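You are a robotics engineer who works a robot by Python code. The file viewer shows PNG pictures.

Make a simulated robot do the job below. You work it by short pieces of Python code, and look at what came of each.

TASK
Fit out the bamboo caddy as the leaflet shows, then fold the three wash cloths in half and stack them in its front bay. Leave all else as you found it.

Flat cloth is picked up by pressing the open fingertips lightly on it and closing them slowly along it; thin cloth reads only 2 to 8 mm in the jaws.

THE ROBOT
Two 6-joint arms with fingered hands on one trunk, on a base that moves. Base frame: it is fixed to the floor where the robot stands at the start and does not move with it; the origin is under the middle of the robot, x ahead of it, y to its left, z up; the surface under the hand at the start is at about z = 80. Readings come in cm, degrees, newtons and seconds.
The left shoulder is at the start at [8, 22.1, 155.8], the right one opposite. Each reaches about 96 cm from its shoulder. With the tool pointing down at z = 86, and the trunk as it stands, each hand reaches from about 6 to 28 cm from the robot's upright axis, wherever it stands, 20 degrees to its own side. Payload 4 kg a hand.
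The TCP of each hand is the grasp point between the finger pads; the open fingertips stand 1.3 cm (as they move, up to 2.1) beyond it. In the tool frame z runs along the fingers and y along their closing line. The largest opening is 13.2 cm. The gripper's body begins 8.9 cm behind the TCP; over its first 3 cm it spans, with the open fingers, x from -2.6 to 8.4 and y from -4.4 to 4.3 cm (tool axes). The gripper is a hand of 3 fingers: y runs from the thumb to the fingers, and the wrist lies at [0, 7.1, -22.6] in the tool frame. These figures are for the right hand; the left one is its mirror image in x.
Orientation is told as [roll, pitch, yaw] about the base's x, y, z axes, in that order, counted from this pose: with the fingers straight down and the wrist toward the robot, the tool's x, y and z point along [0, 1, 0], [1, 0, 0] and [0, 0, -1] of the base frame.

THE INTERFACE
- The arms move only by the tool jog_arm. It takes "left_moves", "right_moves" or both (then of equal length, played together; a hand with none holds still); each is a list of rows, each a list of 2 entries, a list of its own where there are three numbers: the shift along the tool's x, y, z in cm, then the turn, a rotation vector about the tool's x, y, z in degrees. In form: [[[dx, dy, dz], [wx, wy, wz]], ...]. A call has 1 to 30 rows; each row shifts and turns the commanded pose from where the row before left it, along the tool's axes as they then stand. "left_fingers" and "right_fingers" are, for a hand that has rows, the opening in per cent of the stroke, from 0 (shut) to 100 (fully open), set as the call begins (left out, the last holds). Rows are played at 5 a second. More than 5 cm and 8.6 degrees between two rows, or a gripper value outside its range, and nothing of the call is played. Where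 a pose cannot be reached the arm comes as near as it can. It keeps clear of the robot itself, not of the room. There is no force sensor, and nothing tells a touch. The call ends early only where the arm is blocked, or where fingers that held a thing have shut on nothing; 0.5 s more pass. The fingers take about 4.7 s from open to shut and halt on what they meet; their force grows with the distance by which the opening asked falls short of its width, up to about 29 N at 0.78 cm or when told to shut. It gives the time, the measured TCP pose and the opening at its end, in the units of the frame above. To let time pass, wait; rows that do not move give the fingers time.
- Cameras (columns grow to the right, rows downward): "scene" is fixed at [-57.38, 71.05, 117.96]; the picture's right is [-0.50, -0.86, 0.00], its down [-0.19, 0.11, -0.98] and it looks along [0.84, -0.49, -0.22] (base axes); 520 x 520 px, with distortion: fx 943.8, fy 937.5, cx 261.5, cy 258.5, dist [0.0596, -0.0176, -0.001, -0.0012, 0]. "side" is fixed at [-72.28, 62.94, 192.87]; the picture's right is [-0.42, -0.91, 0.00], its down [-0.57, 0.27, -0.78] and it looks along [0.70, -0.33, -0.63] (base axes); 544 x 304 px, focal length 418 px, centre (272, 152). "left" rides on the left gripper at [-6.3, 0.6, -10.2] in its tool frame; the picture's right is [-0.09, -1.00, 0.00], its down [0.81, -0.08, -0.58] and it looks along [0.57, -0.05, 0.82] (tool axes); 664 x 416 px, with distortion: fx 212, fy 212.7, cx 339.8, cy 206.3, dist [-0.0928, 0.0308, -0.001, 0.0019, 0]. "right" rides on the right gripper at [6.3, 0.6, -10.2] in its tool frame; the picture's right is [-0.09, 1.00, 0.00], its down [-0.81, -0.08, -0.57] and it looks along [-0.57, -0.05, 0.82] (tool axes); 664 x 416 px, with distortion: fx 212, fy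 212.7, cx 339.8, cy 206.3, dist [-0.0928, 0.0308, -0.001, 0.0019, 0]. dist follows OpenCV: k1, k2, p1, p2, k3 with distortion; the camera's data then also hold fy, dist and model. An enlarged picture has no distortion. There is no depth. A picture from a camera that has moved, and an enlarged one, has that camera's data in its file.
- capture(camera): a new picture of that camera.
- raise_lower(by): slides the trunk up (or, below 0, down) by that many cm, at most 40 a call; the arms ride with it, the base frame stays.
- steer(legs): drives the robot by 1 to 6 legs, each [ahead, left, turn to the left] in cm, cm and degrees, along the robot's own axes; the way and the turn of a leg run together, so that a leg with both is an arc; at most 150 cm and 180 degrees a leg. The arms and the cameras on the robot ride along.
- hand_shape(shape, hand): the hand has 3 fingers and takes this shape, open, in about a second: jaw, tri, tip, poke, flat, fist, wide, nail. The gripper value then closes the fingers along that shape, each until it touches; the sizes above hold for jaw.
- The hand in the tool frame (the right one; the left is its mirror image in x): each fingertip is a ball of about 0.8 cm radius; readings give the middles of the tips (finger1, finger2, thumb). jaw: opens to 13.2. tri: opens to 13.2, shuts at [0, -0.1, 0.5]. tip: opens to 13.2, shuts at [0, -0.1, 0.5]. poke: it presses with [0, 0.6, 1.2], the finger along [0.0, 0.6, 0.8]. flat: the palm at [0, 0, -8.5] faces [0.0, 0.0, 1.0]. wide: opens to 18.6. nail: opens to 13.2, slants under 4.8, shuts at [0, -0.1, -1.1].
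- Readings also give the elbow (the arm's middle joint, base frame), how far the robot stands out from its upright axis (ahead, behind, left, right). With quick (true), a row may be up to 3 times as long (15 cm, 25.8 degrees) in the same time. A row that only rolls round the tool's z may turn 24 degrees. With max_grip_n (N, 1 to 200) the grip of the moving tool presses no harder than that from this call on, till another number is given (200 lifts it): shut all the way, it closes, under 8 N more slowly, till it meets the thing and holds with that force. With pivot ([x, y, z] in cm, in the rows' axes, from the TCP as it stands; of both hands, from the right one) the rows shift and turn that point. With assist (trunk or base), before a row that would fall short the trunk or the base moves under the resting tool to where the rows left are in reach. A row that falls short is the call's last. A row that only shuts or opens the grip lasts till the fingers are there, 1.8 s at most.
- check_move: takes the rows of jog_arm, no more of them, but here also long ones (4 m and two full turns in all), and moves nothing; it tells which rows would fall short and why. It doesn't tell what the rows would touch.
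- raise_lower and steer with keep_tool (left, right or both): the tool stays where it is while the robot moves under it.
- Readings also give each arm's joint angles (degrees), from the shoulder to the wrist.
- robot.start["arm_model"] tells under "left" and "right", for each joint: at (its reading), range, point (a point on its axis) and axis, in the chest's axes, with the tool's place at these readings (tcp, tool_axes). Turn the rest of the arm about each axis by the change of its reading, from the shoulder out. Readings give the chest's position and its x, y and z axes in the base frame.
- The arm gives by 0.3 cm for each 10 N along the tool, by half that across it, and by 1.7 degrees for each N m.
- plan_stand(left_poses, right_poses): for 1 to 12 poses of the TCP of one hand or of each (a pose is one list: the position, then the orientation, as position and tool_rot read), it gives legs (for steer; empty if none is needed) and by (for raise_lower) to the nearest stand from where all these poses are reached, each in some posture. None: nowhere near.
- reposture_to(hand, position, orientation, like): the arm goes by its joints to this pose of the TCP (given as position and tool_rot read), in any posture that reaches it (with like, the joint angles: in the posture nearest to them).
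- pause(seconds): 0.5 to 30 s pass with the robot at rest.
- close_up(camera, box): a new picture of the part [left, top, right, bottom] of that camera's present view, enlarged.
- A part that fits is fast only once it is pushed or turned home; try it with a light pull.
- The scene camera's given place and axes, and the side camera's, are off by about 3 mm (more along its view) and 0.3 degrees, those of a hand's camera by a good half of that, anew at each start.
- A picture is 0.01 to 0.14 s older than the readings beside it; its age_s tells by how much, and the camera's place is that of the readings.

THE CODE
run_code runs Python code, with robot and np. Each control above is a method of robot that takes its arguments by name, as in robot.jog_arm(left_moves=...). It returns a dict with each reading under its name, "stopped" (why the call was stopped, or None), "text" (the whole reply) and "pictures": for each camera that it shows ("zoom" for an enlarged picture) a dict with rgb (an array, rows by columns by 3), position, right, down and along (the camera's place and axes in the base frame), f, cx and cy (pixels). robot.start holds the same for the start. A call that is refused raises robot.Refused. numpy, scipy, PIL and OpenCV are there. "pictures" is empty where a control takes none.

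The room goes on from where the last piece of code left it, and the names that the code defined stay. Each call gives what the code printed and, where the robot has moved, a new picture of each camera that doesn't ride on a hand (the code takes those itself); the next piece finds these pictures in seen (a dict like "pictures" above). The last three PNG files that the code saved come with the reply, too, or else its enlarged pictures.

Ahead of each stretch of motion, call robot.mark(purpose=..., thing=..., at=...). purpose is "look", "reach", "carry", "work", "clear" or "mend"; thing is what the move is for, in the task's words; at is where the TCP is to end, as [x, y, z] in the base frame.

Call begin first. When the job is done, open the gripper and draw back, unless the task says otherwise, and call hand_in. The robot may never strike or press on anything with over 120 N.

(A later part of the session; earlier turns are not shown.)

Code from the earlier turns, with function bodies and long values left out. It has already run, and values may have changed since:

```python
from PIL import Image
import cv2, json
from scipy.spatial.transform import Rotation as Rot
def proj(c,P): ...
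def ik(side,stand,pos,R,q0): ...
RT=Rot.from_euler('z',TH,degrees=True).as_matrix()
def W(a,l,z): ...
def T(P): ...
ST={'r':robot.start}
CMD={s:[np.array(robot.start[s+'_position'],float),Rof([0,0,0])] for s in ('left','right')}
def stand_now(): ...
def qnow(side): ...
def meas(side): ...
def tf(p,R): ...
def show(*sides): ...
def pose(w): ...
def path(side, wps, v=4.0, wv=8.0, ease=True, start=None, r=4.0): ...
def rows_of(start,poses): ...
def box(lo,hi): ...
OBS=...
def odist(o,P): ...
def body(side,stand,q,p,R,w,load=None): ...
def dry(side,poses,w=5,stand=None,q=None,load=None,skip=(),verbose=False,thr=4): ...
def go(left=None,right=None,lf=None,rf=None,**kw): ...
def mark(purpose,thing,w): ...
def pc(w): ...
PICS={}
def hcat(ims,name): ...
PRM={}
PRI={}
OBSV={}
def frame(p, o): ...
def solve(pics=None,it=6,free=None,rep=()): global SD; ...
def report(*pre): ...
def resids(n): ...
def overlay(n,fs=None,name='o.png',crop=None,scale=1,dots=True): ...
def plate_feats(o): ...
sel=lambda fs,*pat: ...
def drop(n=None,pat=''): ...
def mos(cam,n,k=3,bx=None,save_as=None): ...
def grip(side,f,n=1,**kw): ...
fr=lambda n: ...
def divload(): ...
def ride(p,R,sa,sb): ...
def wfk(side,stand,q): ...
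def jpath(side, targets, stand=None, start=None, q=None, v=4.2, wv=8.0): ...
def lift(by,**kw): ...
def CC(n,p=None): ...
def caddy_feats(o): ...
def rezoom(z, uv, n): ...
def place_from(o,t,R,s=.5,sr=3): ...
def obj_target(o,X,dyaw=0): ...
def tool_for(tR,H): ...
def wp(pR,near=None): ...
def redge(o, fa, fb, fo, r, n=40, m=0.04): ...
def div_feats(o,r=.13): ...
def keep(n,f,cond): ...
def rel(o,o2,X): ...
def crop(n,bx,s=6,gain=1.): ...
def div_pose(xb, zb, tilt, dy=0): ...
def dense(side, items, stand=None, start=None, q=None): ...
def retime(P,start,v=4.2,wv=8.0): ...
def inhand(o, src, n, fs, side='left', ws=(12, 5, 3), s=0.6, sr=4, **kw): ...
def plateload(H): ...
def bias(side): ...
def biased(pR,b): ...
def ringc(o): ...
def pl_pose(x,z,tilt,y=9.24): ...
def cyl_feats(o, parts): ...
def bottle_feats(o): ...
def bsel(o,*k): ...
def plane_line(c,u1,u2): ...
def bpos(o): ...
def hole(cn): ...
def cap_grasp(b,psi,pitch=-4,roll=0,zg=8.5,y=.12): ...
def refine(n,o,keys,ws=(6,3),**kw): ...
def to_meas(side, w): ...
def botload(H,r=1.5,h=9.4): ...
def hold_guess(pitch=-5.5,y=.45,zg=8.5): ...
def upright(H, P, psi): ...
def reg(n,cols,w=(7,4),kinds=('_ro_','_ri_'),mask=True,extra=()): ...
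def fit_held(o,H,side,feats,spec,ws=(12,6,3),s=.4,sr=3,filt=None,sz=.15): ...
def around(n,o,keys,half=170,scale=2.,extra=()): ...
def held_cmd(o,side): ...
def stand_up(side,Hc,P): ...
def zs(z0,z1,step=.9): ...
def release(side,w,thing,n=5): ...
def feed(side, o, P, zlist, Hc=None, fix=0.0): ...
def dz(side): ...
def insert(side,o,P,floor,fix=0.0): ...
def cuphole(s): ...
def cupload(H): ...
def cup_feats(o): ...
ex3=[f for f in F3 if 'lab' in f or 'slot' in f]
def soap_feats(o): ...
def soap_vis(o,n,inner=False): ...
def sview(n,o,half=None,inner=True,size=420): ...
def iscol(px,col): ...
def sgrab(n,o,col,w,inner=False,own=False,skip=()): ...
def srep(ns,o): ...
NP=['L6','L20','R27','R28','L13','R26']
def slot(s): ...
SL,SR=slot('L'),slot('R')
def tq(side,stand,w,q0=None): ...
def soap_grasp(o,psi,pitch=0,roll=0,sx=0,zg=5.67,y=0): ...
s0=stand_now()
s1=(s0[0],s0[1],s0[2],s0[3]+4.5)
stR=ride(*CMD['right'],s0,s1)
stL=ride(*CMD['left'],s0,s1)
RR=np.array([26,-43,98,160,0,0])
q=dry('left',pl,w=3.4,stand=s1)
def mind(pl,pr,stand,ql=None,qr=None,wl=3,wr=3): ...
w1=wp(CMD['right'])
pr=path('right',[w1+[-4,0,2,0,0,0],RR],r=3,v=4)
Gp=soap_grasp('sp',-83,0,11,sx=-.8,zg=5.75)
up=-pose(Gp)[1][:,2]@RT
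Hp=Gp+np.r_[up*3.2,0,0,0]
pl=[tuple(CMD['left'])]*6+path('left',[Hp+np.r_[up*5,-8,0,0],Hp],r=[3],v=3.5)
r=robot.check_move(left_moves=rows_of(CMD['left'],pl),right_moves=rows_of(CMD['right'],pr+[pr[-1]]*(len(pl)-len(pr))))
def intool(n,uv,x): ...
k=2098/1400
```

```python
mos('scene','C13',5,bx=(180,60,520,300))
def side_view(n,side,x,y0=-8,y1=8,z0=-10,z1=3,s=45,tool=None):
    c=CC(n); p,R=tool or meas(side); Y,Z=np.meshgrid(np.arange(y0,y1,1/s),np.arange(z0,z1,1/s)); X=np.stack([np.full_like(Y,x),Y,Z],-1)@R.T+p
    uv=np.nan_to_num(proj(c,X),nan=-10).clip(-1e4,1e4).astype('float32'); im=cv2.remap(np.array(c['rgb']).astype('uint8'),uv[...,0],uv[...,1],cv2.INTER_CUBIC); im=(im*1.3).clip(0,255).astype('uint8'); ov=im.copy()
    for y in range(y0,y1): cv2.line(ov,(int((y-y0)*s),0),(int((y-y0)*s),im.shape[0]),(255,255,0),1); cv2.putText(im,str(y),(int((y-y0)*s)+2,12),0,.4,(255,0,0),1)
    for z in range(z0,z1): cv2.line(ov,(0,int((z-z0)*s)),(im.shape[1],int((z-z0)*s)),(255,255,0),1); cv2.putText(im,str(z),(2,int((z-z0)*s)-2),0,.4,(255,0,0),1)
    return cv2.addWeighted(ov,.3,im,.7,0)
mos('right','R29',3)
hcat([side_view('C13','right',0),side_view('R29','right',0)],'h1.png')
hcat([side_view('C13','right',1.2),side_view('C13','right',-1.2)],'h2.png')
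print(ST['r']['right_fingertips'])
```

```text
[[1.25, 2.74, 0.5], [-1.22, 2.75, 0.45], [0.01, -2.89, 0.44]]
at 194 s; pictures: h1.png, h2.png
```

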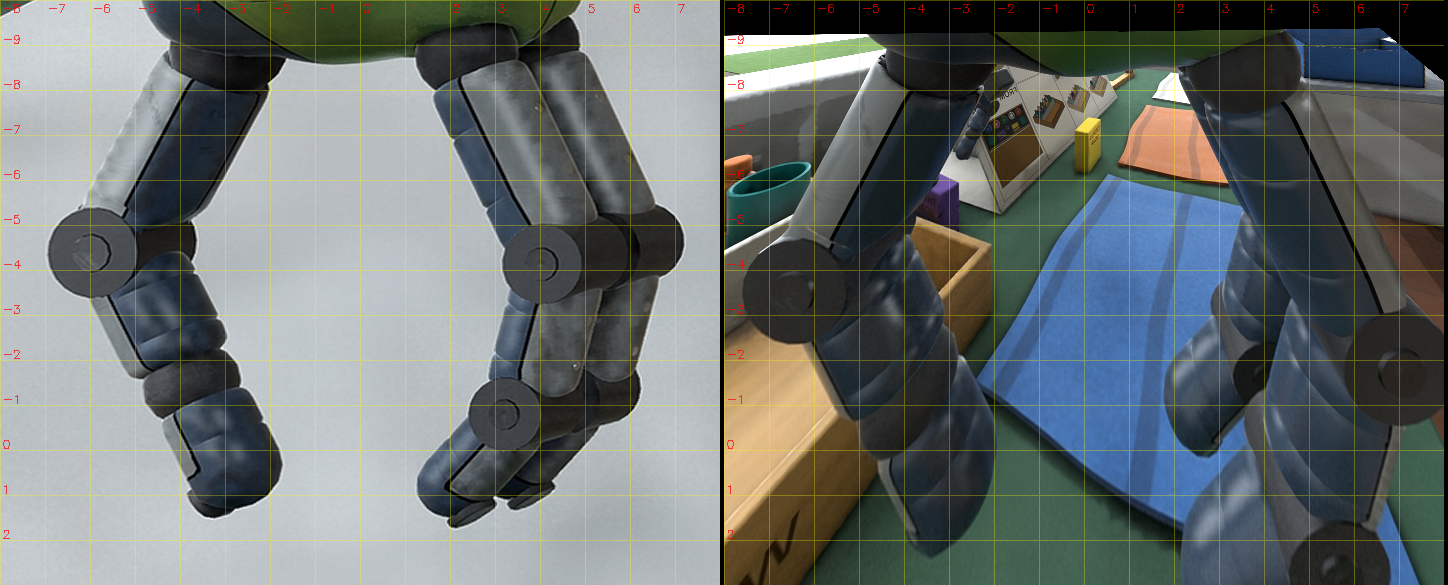

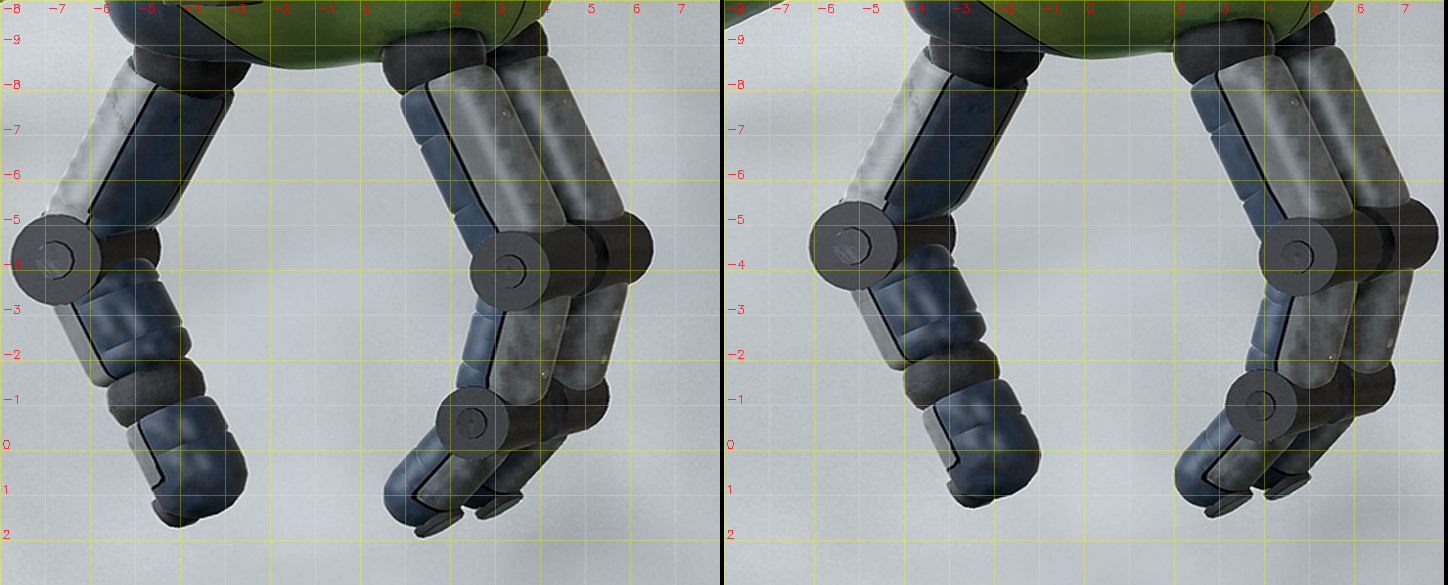

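```python
def hand_spheres(side,w):
    m=1 if side=='right' else -1; S=[]; t=w/2+.8
    fj=[(3.0,-8.5,1.15),(4.62+.3*(t-2.35),-4.45-.02*t,1.0),(3.72+.75*(t-2.35),-1.35,.8),(t,.5,.8)]
    tj=[(3.0,-8.5,1.15),(5.05+.42*(t-2.35),-4.45,1.05),(3.45+.8*(t-2.35),-1.45,.95),(t,.42,.85)]
    for k in (0,.5,1,1.5,2,2.33,2.67,3):
        f=[np.interp(k,range(4),[j[i] for j in fj]) for i in range(3)]; h=[np.interp(k,range(4),[j[i] for j in tj]) for i in range(3)]
        S+=[(1.2,f[0],f[1],f[2]),(-1.2,f[0],f[1],f[2]),(0,-h[0],h[1],h[2])]
    S+=[(0,0,-11,4.2),(0,0,-14,4.5),(0,2.5,-17.5,4.5),(0,7.1,-22.6,5.5),(7*m,.6,-11.3,2.4),(6*m,0,-15,2)]
    return np.array(S)
Gp=soap_grasp('sp',-83,0,11,sx=-.8,zg=5.77,y=.05)
G=Gp+np.r_[bias('left')[0]@RT,0,-.3,0]; print(Gp,G)
pl=path('left',[G],v=1.5); dry('left',[pose(Gp)],w=3.07,skip=('purple',))
mark('reach','purple soap',Gp)
go(left=pl); show('left')
mos('left','L31',3)
im=overlay('L31',soap_vis('sp','L31',True),None,scale=1,crop=(500,150,1700,950)); Image.fromarray(im).save('l31.png')
```

```text
[ 52.83 -24.69  86.2  -83.     0.    11.  ] [ 52.96 -24.67  86.15 -83.    -0.3   11.  ]
left n 1 ikerr 0.00 margin (10.2, 4, 0) maxdq 0 qend [ -28.    3.   80.  -35. -105.  -43.] {'leaflet': (0.4, 0, 14), 'cadL': (0.1, 0, 16)}
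left meas [ 52.81 -24.68  86.22 -83.2    0.    11.  ] cmd [ 52.96 -24.67  86.15 -83.    -0.3   11.  ] w 3.07 q [ -28.2    2.2   81.   -35.2 -105.2  -43.4]
t 195.1 stopped None stand [  6.78 -28.42 153.56] -10.2
at 195 s; pictures: scene, side, l31.png
```

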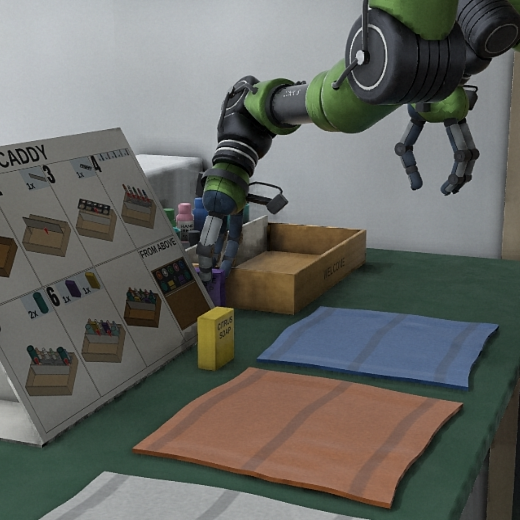

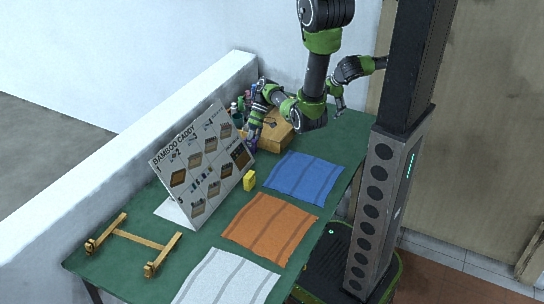

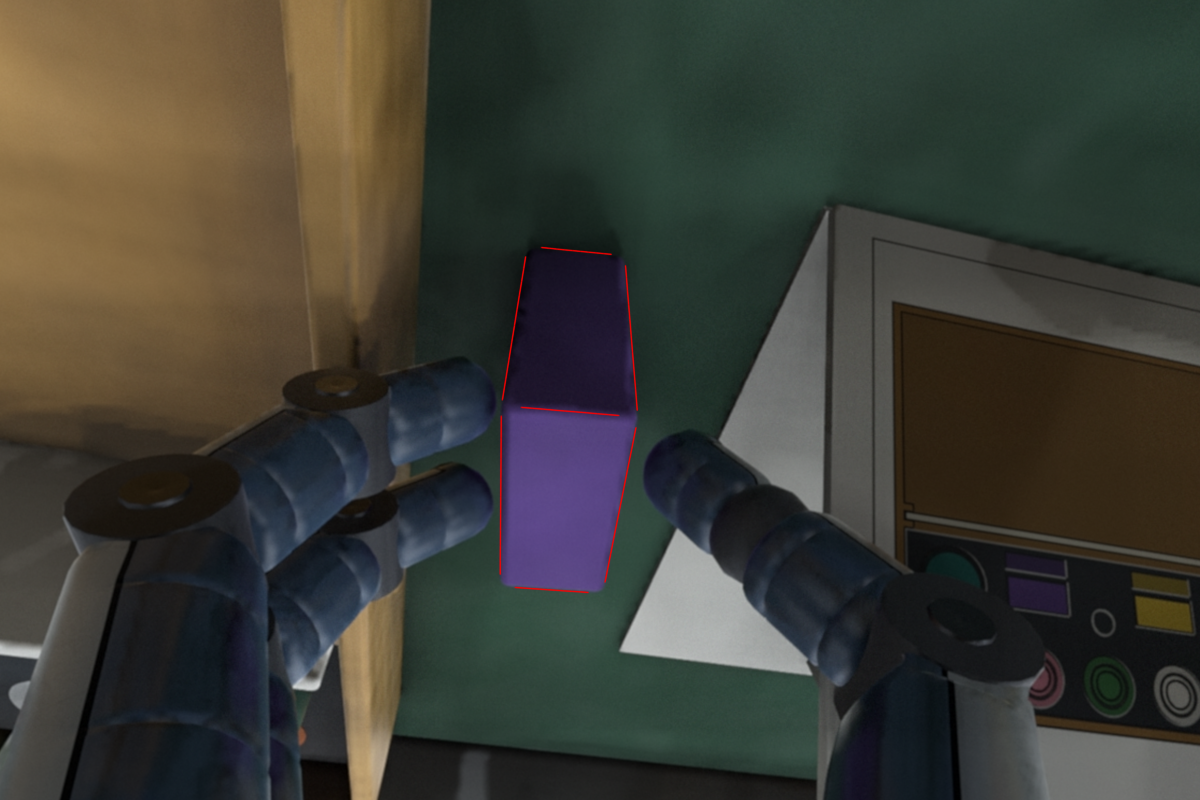

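```python
grip('left',0,1,max_grip_n=6); show('left'); print(ST['r']['left_fingertips'])
def fit_soap(o,H,side,ns,col,ws=(8,5,3,2.5),s=.3,sr=3,sz=.1,skip=()):
    p,R=meas(side); place_from(o,p+R@H[0],R@H[1],s=s,sr=sr); PRI[o+'.z']=(PRM[o+'.z'],sz); soap_feats(o)
    for w in ws:
        for n in ns: sgrab(n,o,col,w,own=PICS[n]['cam']==side,skip=skip)
        solve(list(ns),free=lambda x:x.startswith(o+'.'),it=4)
    report(o); srep(ns,o); t,Rd=frame(PRM,o); return R.T@(t-p),R.T@Rd
mos('left','L32',3); mos('scene','C14',5,bx=(150,200,290,340))
p,R=meas('left'); t,Rd=frame(PRM,'sp'); H0=(R.T@(t-p),R.T@Rd)
drop(None,'hb_'); Hs=fit_soap('hb_sp',H0,'left',['L32'],'p')
hcat([sview('L32','hb_sp',size=800),sview('C14','hb_sp',size=600)],'h.png')
```

```text
left meas [ 52.79 -24.67  86.17 -83.2    0.    11.  ] cmd [ 52.96 -24.67  86.15 -83.    -0.3   11.  ] w 2.27 q [ -28.2    2.2   80.9  -35.2 -105.1  -43.3]
t 196.3 stopped None stand [  6.78 -28.42 153.55] -10.2
[[-1.18, 1.78, 0.44], [1.17, 1.83, 0.47], [-0.03, -1.9, 0.3]]
hb_sp a=53.69(0.02) l=-24.44(0.02) z=80.02(0.02) yaw=97.18(0.20) rx=0.84(0.18) ry=0.48(0.63)
L32 x-+:6,-0.2 x++:7,-0.0 y--:10,0.0 y++:10,-0.0 z--:8,0.1 z-+:10,0.1
at 196 s; pictures: scene, side, h.png
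```

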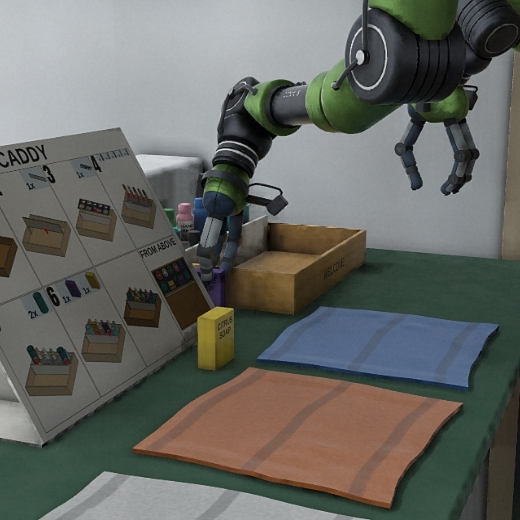

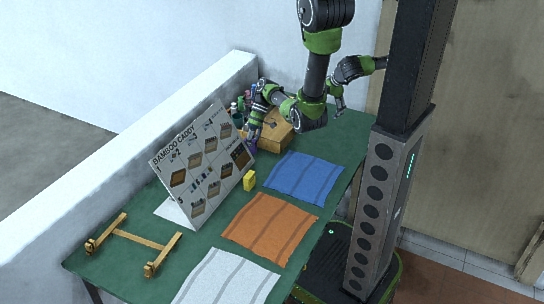

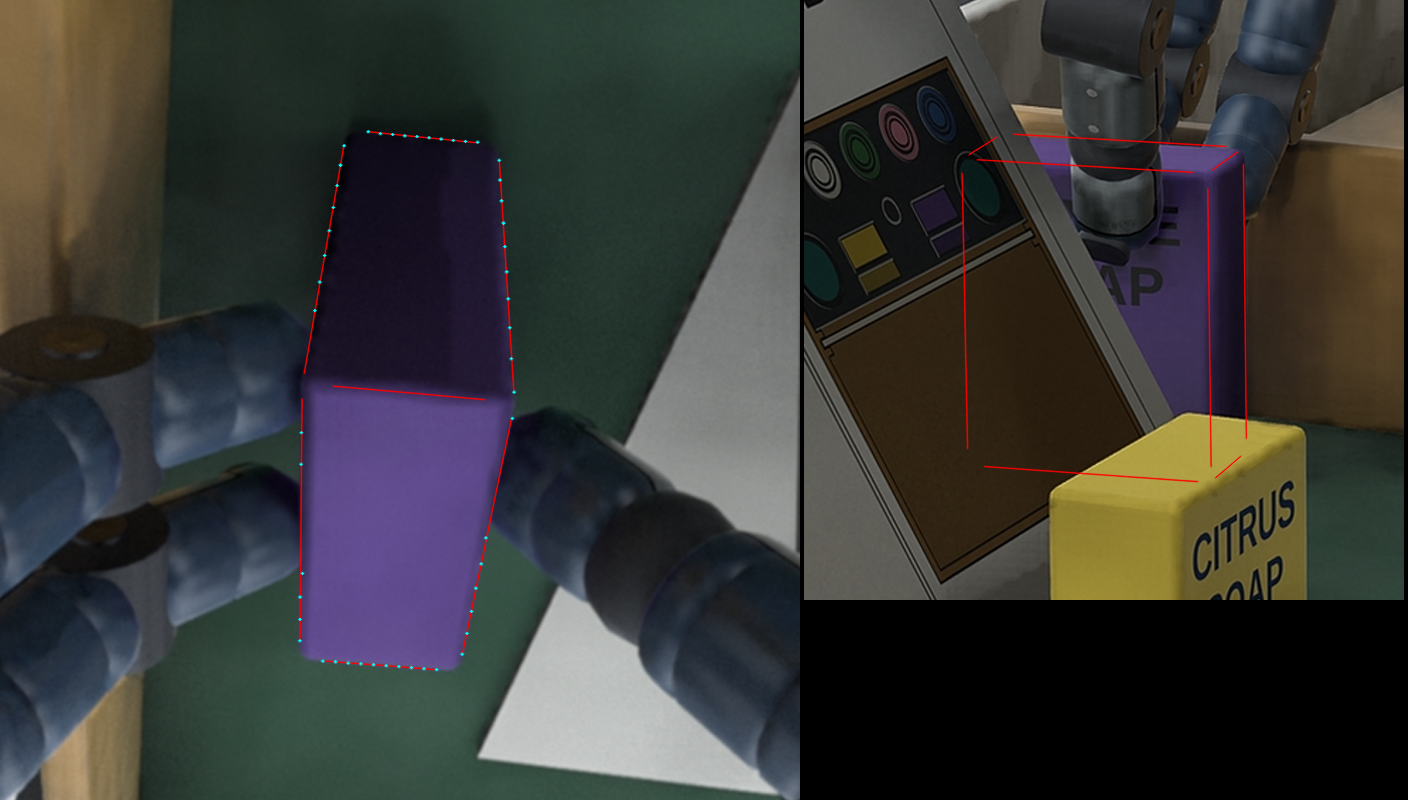

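```python
def soap_pose(H,P,yaw,near,rx=0):
    Ro=RT@Rot.from_euler('z',yaw-90,degrees=True).as_matrix()@Rot.from_euler('x',rx,degrees=True).as_matrix(); R=Ro@H[1].T; return wp((W(*P)-R@H[0],R),near)
def soapload(H):
    X=np.array([(x,y,z) for x in (-2.2,0,2.2) for y in (-.8,.8) for z in (.4,3)]); return np.c_[X@H[1].T+H[0],np.full(len(X),.45)]
Hcs=held_cmd('hb_sp','left'); YP=PRM['p3.yaw']
Hv=soap_pose(Hcs,SR+[0,0,1.5],YP,-180); w0=wp(CMD['left']); print(w0,Hv)
OBS.pop('purple',None)
pl=path('left',[w0+[-.5,-.05,2.5,0,0,0],w0+[-1,-1.2,8.3,-20,0,0],np.r_[55,-42,95.6,-150,Hv[4:]],Hv+[0,0,4.1,0,0,0],Hv],r=[1.5,3,5,1.6],v=4)
dry('left',pl,w=2.27,load=soapload(Hcs))
for p in pl: print(tf(*p))
print(mind(pl,[tuple(CMD['right'])],stand_now()))
r=robot.check_move(left_moves=rows_of(CMD['left'],pl)); print(r['text'][:300])
```

```text
[ 52.96 -24.67  86.15 -83.    -0.3   11.  ] [  64.82  -51.31   91.61 -180.48   -1.14   11.48]
left n 16 ikerr 0.00 margin (7.0, 4, 1) maxdq 9 qend [ -34.   30.   50.  -26.  -48. -120.] {'table': (1.3, 0, 38), 'leaflet': (1.0, 0, 14), 'cadL': (1.1, 0, 19), 'pink': (2.0, 15, 20), 'green': (3.5, 15, 17), 'divider': (2.1, 11, 36), 'plate': (1.4, 15, 38), 'knob': (2.0, 15, 32), 'cupR': (1.9, 14, 40)}
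[ 52.7  -24.69  87.46 -83.    -0.3   11.  ]
[ 52.36 -24.95  89.81 -87.06  -0.3   11.  ]
[ 52.17 -25.4   92.04 -94.73  -0.3   11.  ]
[  52.15  -26.39   93.76 -102.41   -0.33   11.02]
[  52.43  -28.33   94.59 -110.09   -0.43   11.07]
[  52.92  -30.93   94.81 -117.76   -0.56   11.15]
[  53.41  -33.57   95.   -125.44   -0.7    11.23]
[  53.91  -36.2    95.19 -133.11   -0.84   11.31]
[  54.51  -38.82   95.37 -140.79   -0.97   11.38]
[  55.55  -41.38   95.51 -148.46   -1.07   11.44]
[  57.17  -43.85   95.61 -156.14   -1.13   11.47]
[  59.45  -46.22   95.65 -163.82   -1.14   11.48]
[  61.92  -48.56   95.68 -171.49   -1.14   11.48]
[  64.39  -50.9    95.45 -179.16   -1.14   11.48]
[ 64.82 -51.31  92.95 179.52  -1.14  11.48]
[ 64.82 -51.31  91.61 179.52  -1.14  11.48]
[14.0, 13.5, 13.2, 12.8, 12.0, 11.0, 10.2, 9.5, 9.1, 8.9, 9.2, 9.9, 10.7, 10.8, 10.9, 10.9]
every row is in reach
left fingertips at the last pose, as now bent (base frame): [[80.4, -1.6, 90.9], [81.8, -3.5, 91.4], [84.1, -0.3, 91.3]]
at 196 s; pictures: scene, side
```

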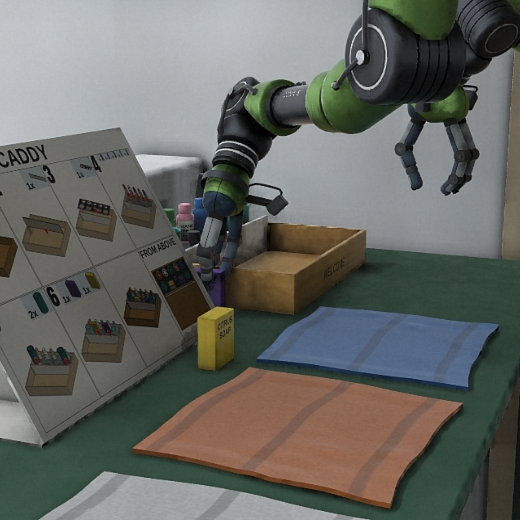

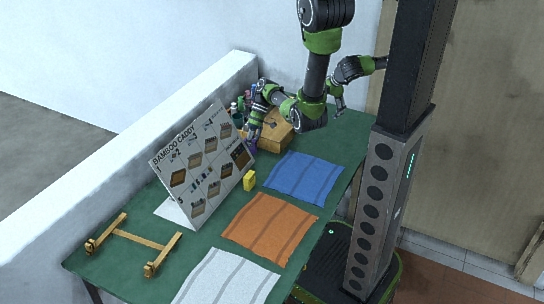

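```python
mark('carry','purple soap',Hv-[0,0,4.7,0,0,0])
go(left=pl); show('left')
mos('left','L33',3); mos('scene','C15',5,bx=(150,160,290,300))
drop(None,'hb_'); Hs2=fit_soap('hb_sp',Hs,'left',['L33'],'p',ws=(14,8,5,3,2.5),s=.5,sr=4,sz=.15)
im=overlay('L33',soap_vis('hb_sp','L33',True)+ex3,None,scale=1); Image.fromarray(im).resize((1400,893)).save('l33.png')
hcat([sview('L33','hb_sp',size=800),sview('C15','hb_sp',size=600)],'h.png')
```

```text
left meas [ 64.6  -51.38  91.57 179.4   -1.2   11.2 ] cmd [ 64.82 -51.31  91.61 179.52  -1.14  11.48] w 2.24 q [ -34.6   29.3   52.3  -26.1  -48.7 -120. ]
t 200.9 stopped None stand [  6.86 -28.51 153.55] -10.2
hb_sp a=64.43(0.02) l=-52.20(0.02) z=85.42(0.02) yaw=-1.07(0.21) rx=-1.48(0.22) ry=0.74(0.60)
L33 x-+:6,0.0 x++:7,0.1 y--:10,-0.1 y++:10,0.1 z--:4,-0.1 z-+:10,0.0
at 201 s; pictures: scene, side, l33.png, h.png
```

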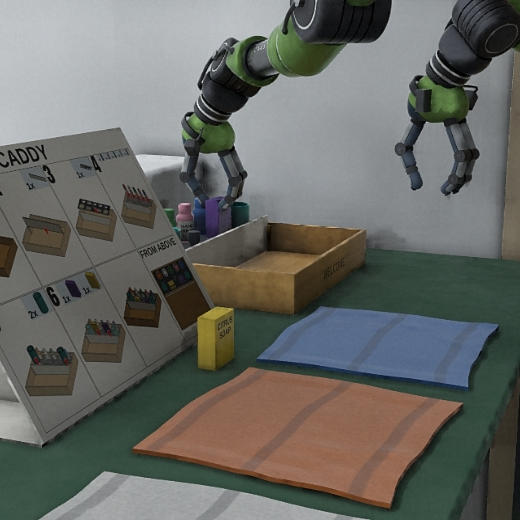

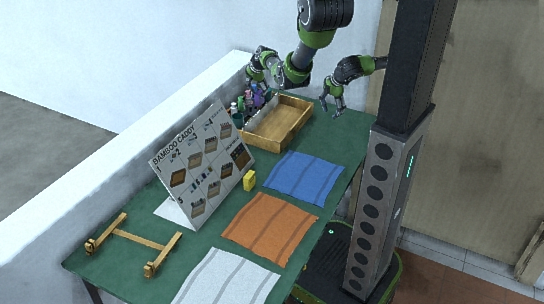

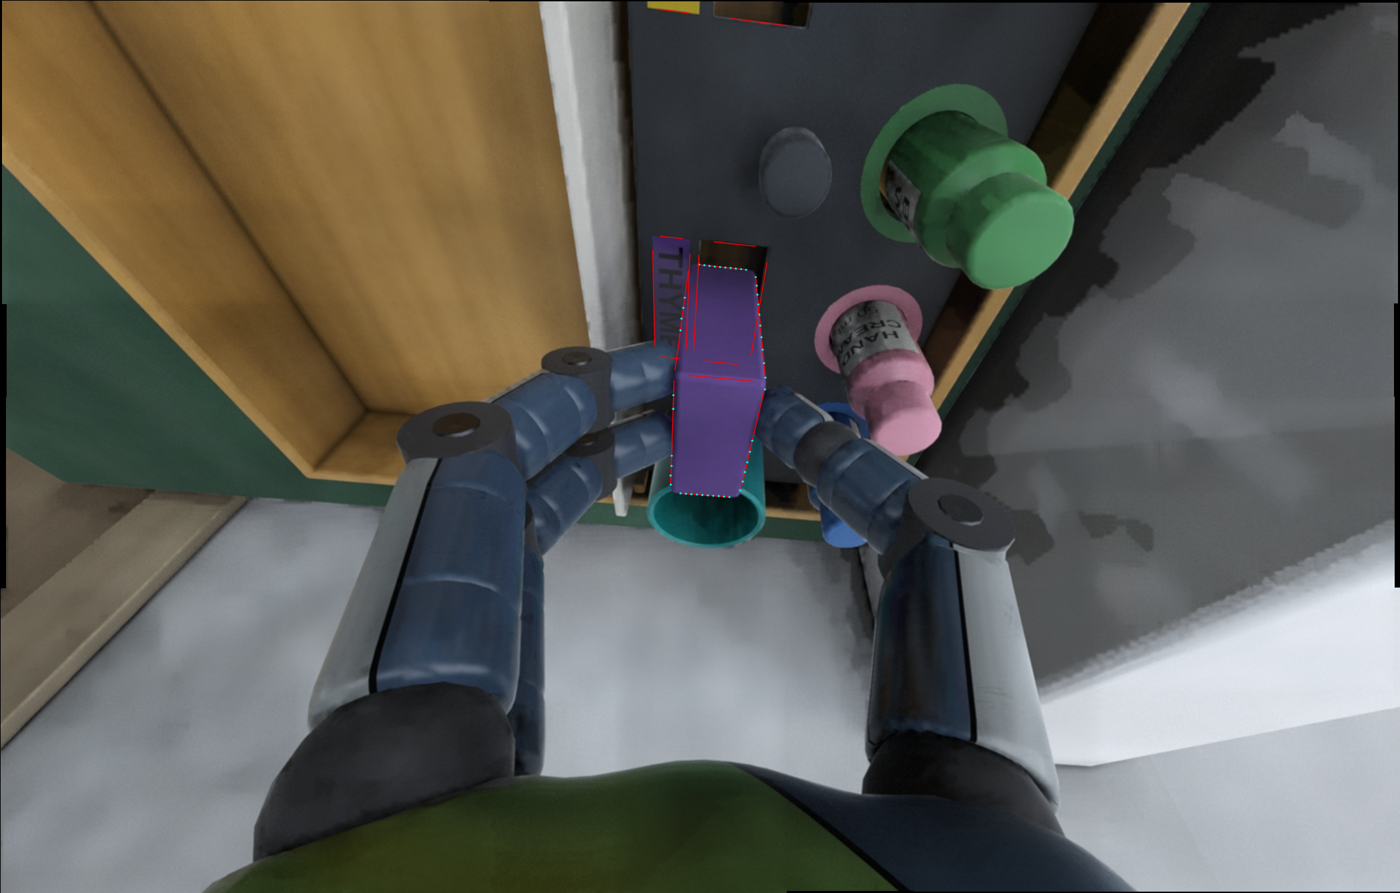

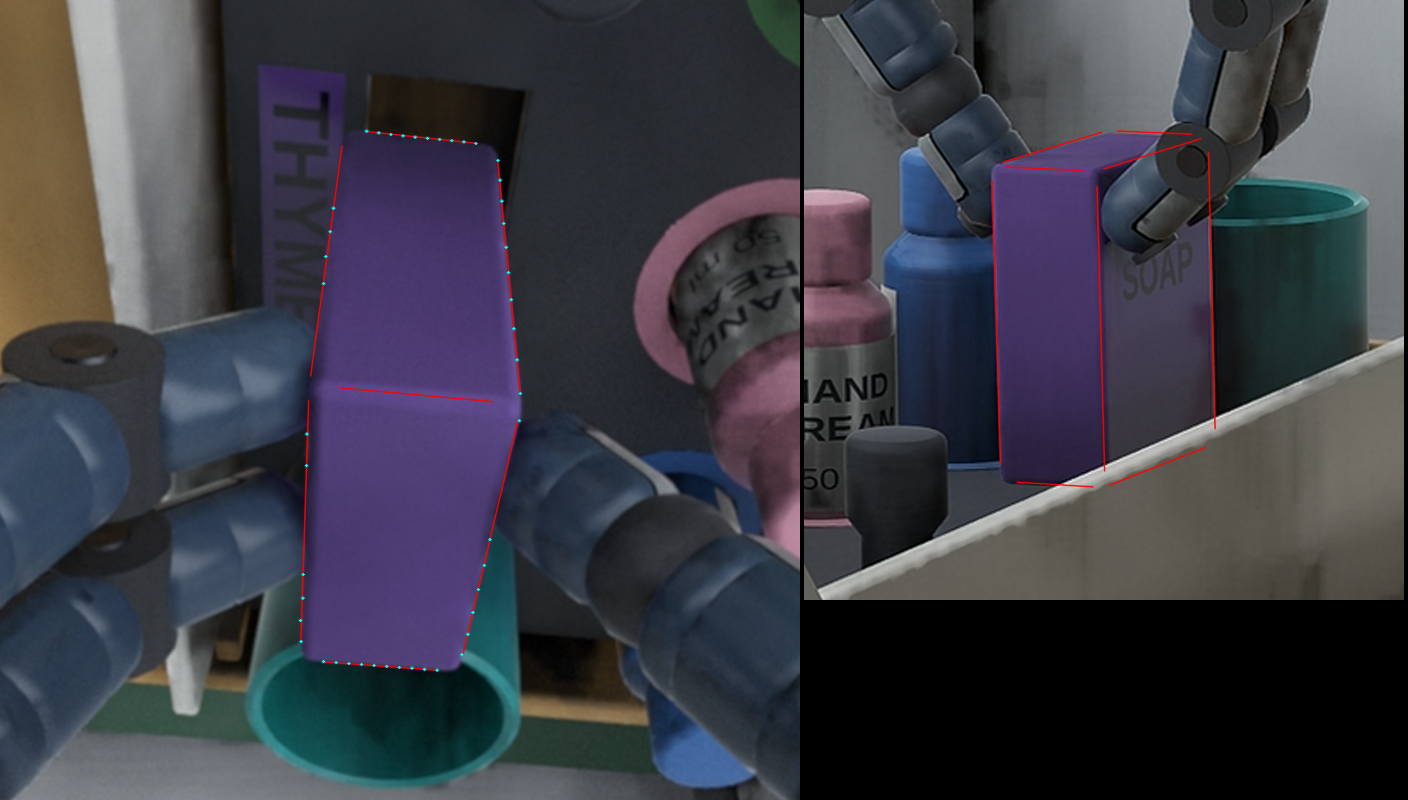

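```python
reg('L33',['pink','green'],extra=['p3_slotRv0','p3_slotLv1','p3_labRv0','p3_labRh0'],w=(5,3),kinds=('_ro_',))
print([round(PRM['L33.%d'%i],3) for i in range(6)],[k[1] for k in OBSV if k[0]=='L33'])
drop(None,'hb_'); Hs3=fit_soap('hb_sp',Hs2,'left',['L33','C15'],'p',ws=(4,3,2.5),s=.3,sr=2,sz=.08)
im=overlay('L33',None,None,scale=1.6,crop=(900,100,1650,800)); Image.fromarray(im).save('l33.png')
print(Hs[0].round(2),Hs3[0].round(2))
```

```text
[np.float64(-0.017), np.float64(-0.004), np.float64(0.007), np.float64(0.025), np.float64(-0.079), np.float64(0.002)] ['hb_sp_ex-+', 'hb_sp_ex++', 'hb_sp_ey--', 'hb_sp_ey++', 'hb_sp_ez--', 'hb_sp_ez-+', 'p3_ro_green', 'p3_ro_pink', 'p3_slotRv0', 'p3_slotLv1', 'p3_labRv0', 'p3_labRh0']
hb_sp a=64.42(0.02) l=-52.22(0.01) z=85.39(0.01) yaw=-1.15(0.17) rx=-1.55(0.17) ry=0.89(0.25)
L33 x-+:6,-0.3 x++:7,0.4 y--:10,-0.1 y++:10,-0.4 z--:5,-0.2 z-+:10,0.1
C15 x++:10,-0.1 y--:6,0.6 y++:5,0.3 z-+:10,0.8 z+-:4,-0.2
[-0.27 -0.11  6.21] [-0.38  0.04  6.23]
at 201 s; pictures: l33.png
```

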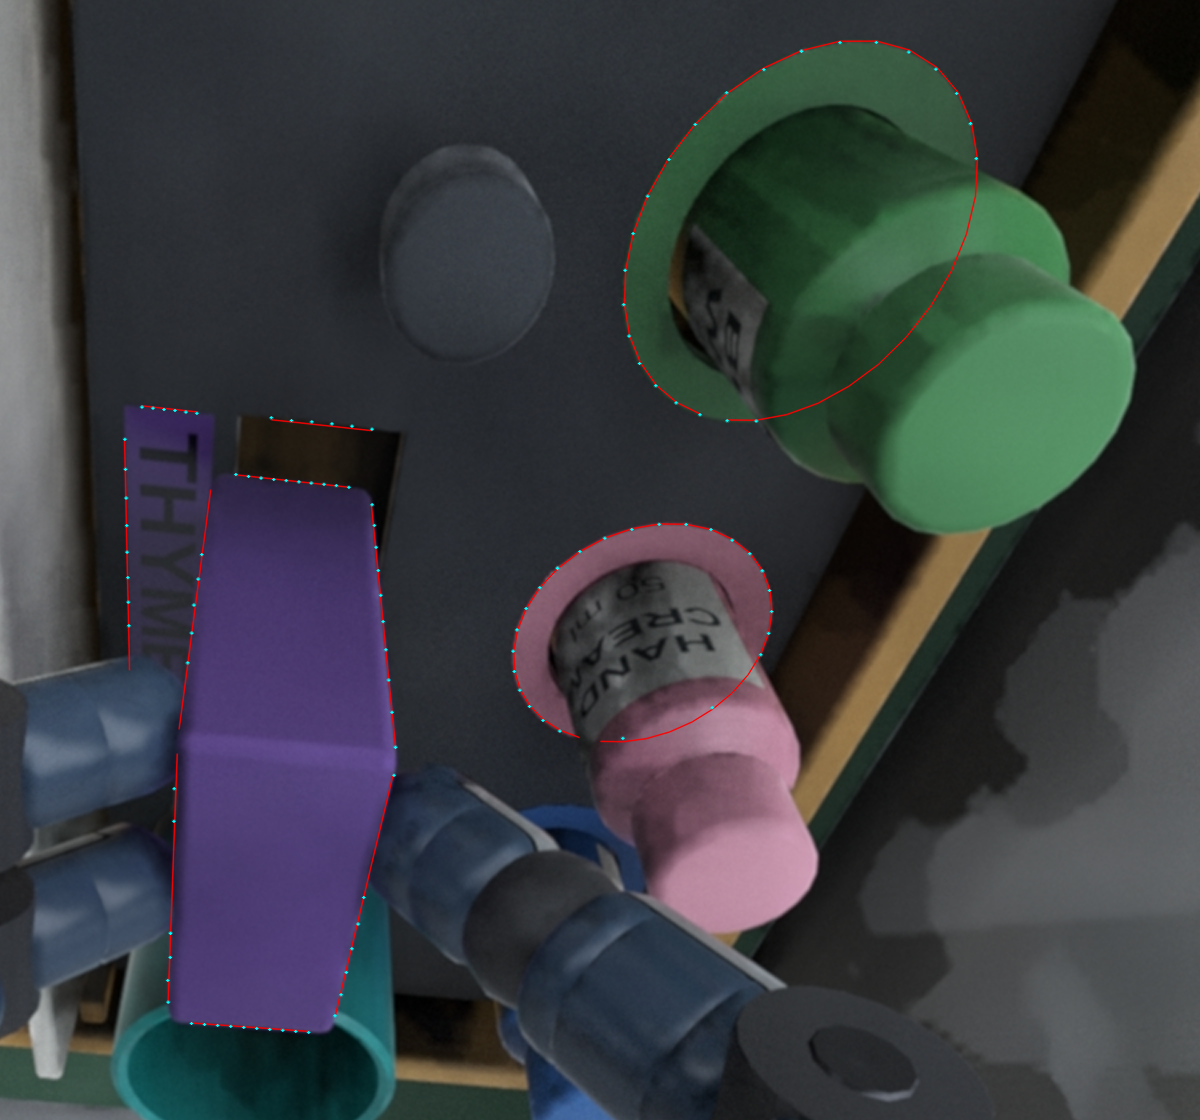

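```python
def fine_clear(side,w6,w):
    p,R=pose(w6); S=hand_spheres(side,w)[:24]; 
    # denser chain
    D=[]
    for k in range(3):
        C=S[k::3]; D+=[C[i]*(1-t)+C[i+1]*t for i in range(7) for t in (0,.25,.5,.75)]+[C[-1]]
    D=np.array(D); P=T(D[:,:3]@R.T+p); out={}
    out['div']=(odist(box((59.9,-63.2,80),(60.45,-29.5,87.4)),P)-D[:,3]).min()
    for nm,(a,l) in dict(pink=(71.06,-52.65),green=(71.11,-46.47),white=(71.13,-40.26),orange=(71.17,-34.06)).items():
        d=np.hypot(P[:,0]-a,P[:,1]-l); out[nm]=min((np.hypot(np.maximum(0,d-r),np.maximum(0,P[:,2]-z))-D[:,3]).min() for r,z in ((1.1,90.3),(1.5,88.2)))
    for nm,(a,l,r,z) in dict(knob=(66.35,-46.4,1.0,86.9),cupL=(64.95,-33.44,2.75,89.7),cupR=(64.82,-59.4,2.75,89.7)).items():
        d=np.hypot(P[:,0]-a,P[:,1]-l); out[nm]=(np.hypot(np.maximum(0,d-r),np.maximum(0,P[:,2]-z))-D[:,3]).min()
    return {k:round(float(v),2) for k,v in out.items() if v<1.5}
Hcs=held_cmd('hb_sp','left')
Fm=soap_pose(Hs3,np.r_[SR[:2],80.78],YP,-180); print(Fm,fine_clear('left',Fm,2.24),fine_clear('left',Fm,2.9))
H1=soap_pose(Hcs,SR+[0,0,.75],YP,-180); H2=soap_pose(Hcs,SR+[0,0,.3],YP,-180); print(wp(CMD['left']),H2)
mark('carry','purple soap',Fm)
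go(left=[pose(H1),pose(H2)]); show('left')
mos('left','L34',3); mos('scene','C16',5,bx=(150,160,290,300))
reg('L34',['pink','green'],extra=['p3_slotRv0','p3_labRv0','p3_labRh0'],w=(5,3),kinds=('_ro_',))
drop(None,'hb_'); Hs4=fit_soap('hb_sp',Hs3,'left',['L34','C16'],'p',ws=(5,3,2.5),s=.3,sr=2,sz=.06); print(SR)
im=overlay('L34',None,None,scale=1.6,crop=(900,100,1650,800)); Image.fromarray(im).save('l34.png')
```

```text
[  64.85  -51.17   86.95 -179.77    0.34   12.1 ] {'div': 0.35, 'pink': 0.8} {'div': 0.15, 'pink': 0.7}
[ 64.82 -51.31  91.61 179.52  -1.14  11.48] [  65.06  -51.09   90.49 -179.65    0.39   12.39]
left meas [  64.85  -51.15   90.45 -179.8     0.7    12.1 ] cmd [  65.06  -51.09   90.49 -179.65    0.39   12.39] w 2.24 q [ -34.7   28.5   51.1  -29.1  -45.6 -116.3]
t 201.8 stopped None stand [  6.85 -28.51 153.55] -10.2
hb_sp a=64.81(0.02) l=-52.01(0.02) z=84.31(0.01) yaw=-0.50(0.18) rx=-0.52(0.17) ry=0.68(0.32)
L34 x-+:5,-0.6 x++:6,0.4 y--:10,0.1 y++:10,-0.4 z--:8,-0.4 z-+:10,0.2
C16 x++:10,-0.2 y++:7,0.5 z-+:9,0.8 z+-:3,-0.0
[ 64.85 -52.11  83.99]
at 202 s; pictures: scene, side, l34.png
```

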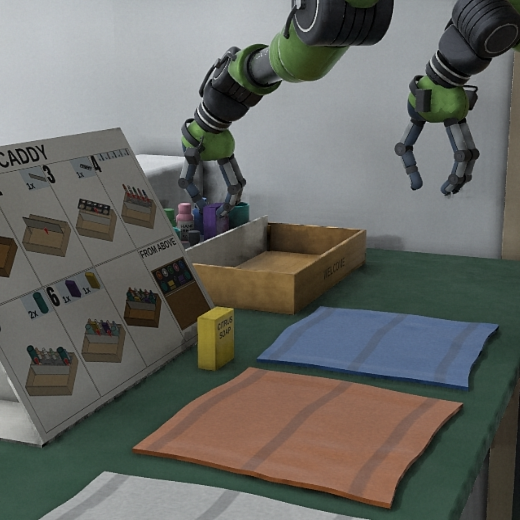

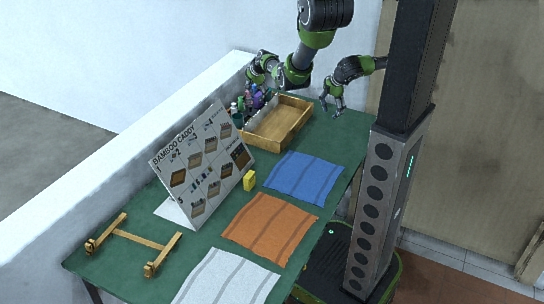

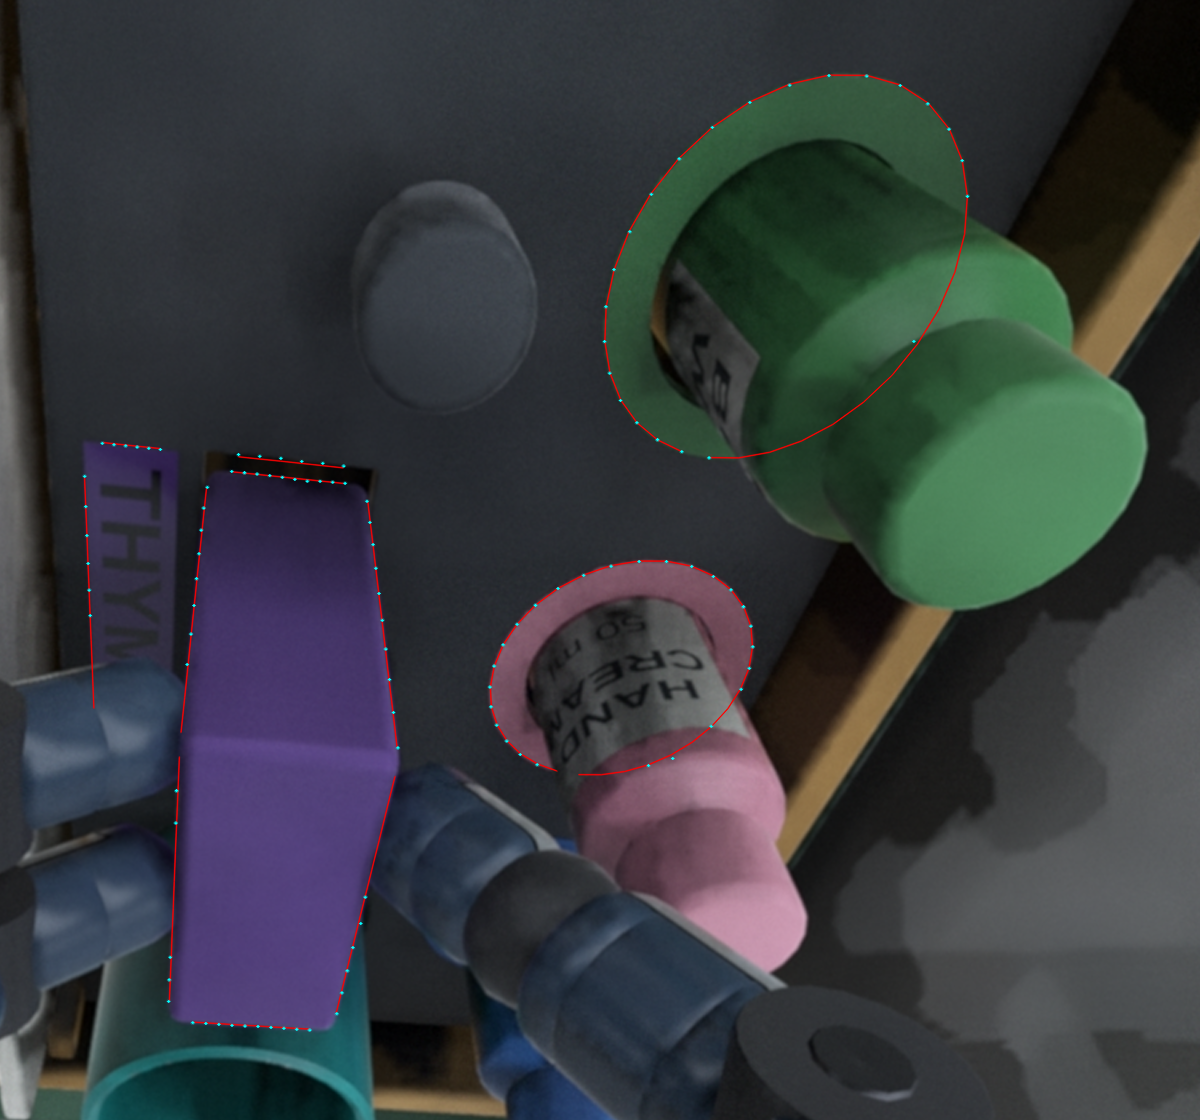

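```python
Hcs=held_cmd('hb_sp','left'); d0=dz('left')
ps=feed('left','hb_sp',SR,[84.15,83.85,83.5,83.0]+zs(83.0,80.68))
go(left=ps[:4]); ld=dz('left')-d0; print('load',round(ld,2),ST['r']['left_grip_width'])
mos('left','L35',3)
drop(None,'hb_'); Hs5=fit_soap('hb_sp',Hs4,'left',['L35'],'p',ws=(5,3,2.5),s=.3,sr=2,sz=.1,skip=('y--',))
print(Hs4[0].round(2),Hs5[0].round(2))
if abs(ld)<.13 and PRM['hb_sp.z']<83.4:
    go(left=ps[4:]); print('load at floor',round(dz('left')-d0,2)); show('left')
    mos('left','L36',3); mos('scene','C17',5,bx=(150,160,290,300))
    drop(None,'hb_'); Hs6=fit_soap('hb_sp',Hs5,'left',['L36'],'p',ws=(5,3,2.5),s=.3,sr=2,sz=.1,skip=('y--',))
    hcat([sview('L36','hb_sp',size=800),sview('C17','hb_sp',size=600)],'h.png')
else: hcat([sview('L35','hb_sp',size=800)],'h.png')
```

```text
load 0.0 2.21
hb_sp a=64.92(0.02) l=-52.12(0.06) z=83.00(0.03) yaw=-0.38(0.20) rx=-0.12(0.21) ry=-0.00(0.85)
L35 x-+:5,-0.2 x++:7,0.3 y++:10,0.1 z--:5,0.4 z-+:9,-0.1
[-0.45  0.12  6.18] [-0.39  0.09  6.19]
load at floor 0.1
left meas [  64.89  -51.19   86.92 -179.8     0.7    12.1 ] cmd [  65.07  -51.16   86.86 -179.65    0.39   12.39] w 2.21 q [ -34.7   32.4   38.2  -34.6  -37.9 -109.1]
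t 204.6 stopped None stand [  6.82 -28.48 153.56] -10.19
hb_sp a=64.90(0.05) l=-52.07(0.09) z=80.82(0.04) yaw=-0.22(0.22) rx=0.09(0.46) ry=0.13(0.94)
L36 x-+:7,0.0 x++:7,0.1 y++:10,-0.0 z-+:5,0.0
at 205 s; pictures: scene, side, h.png
```

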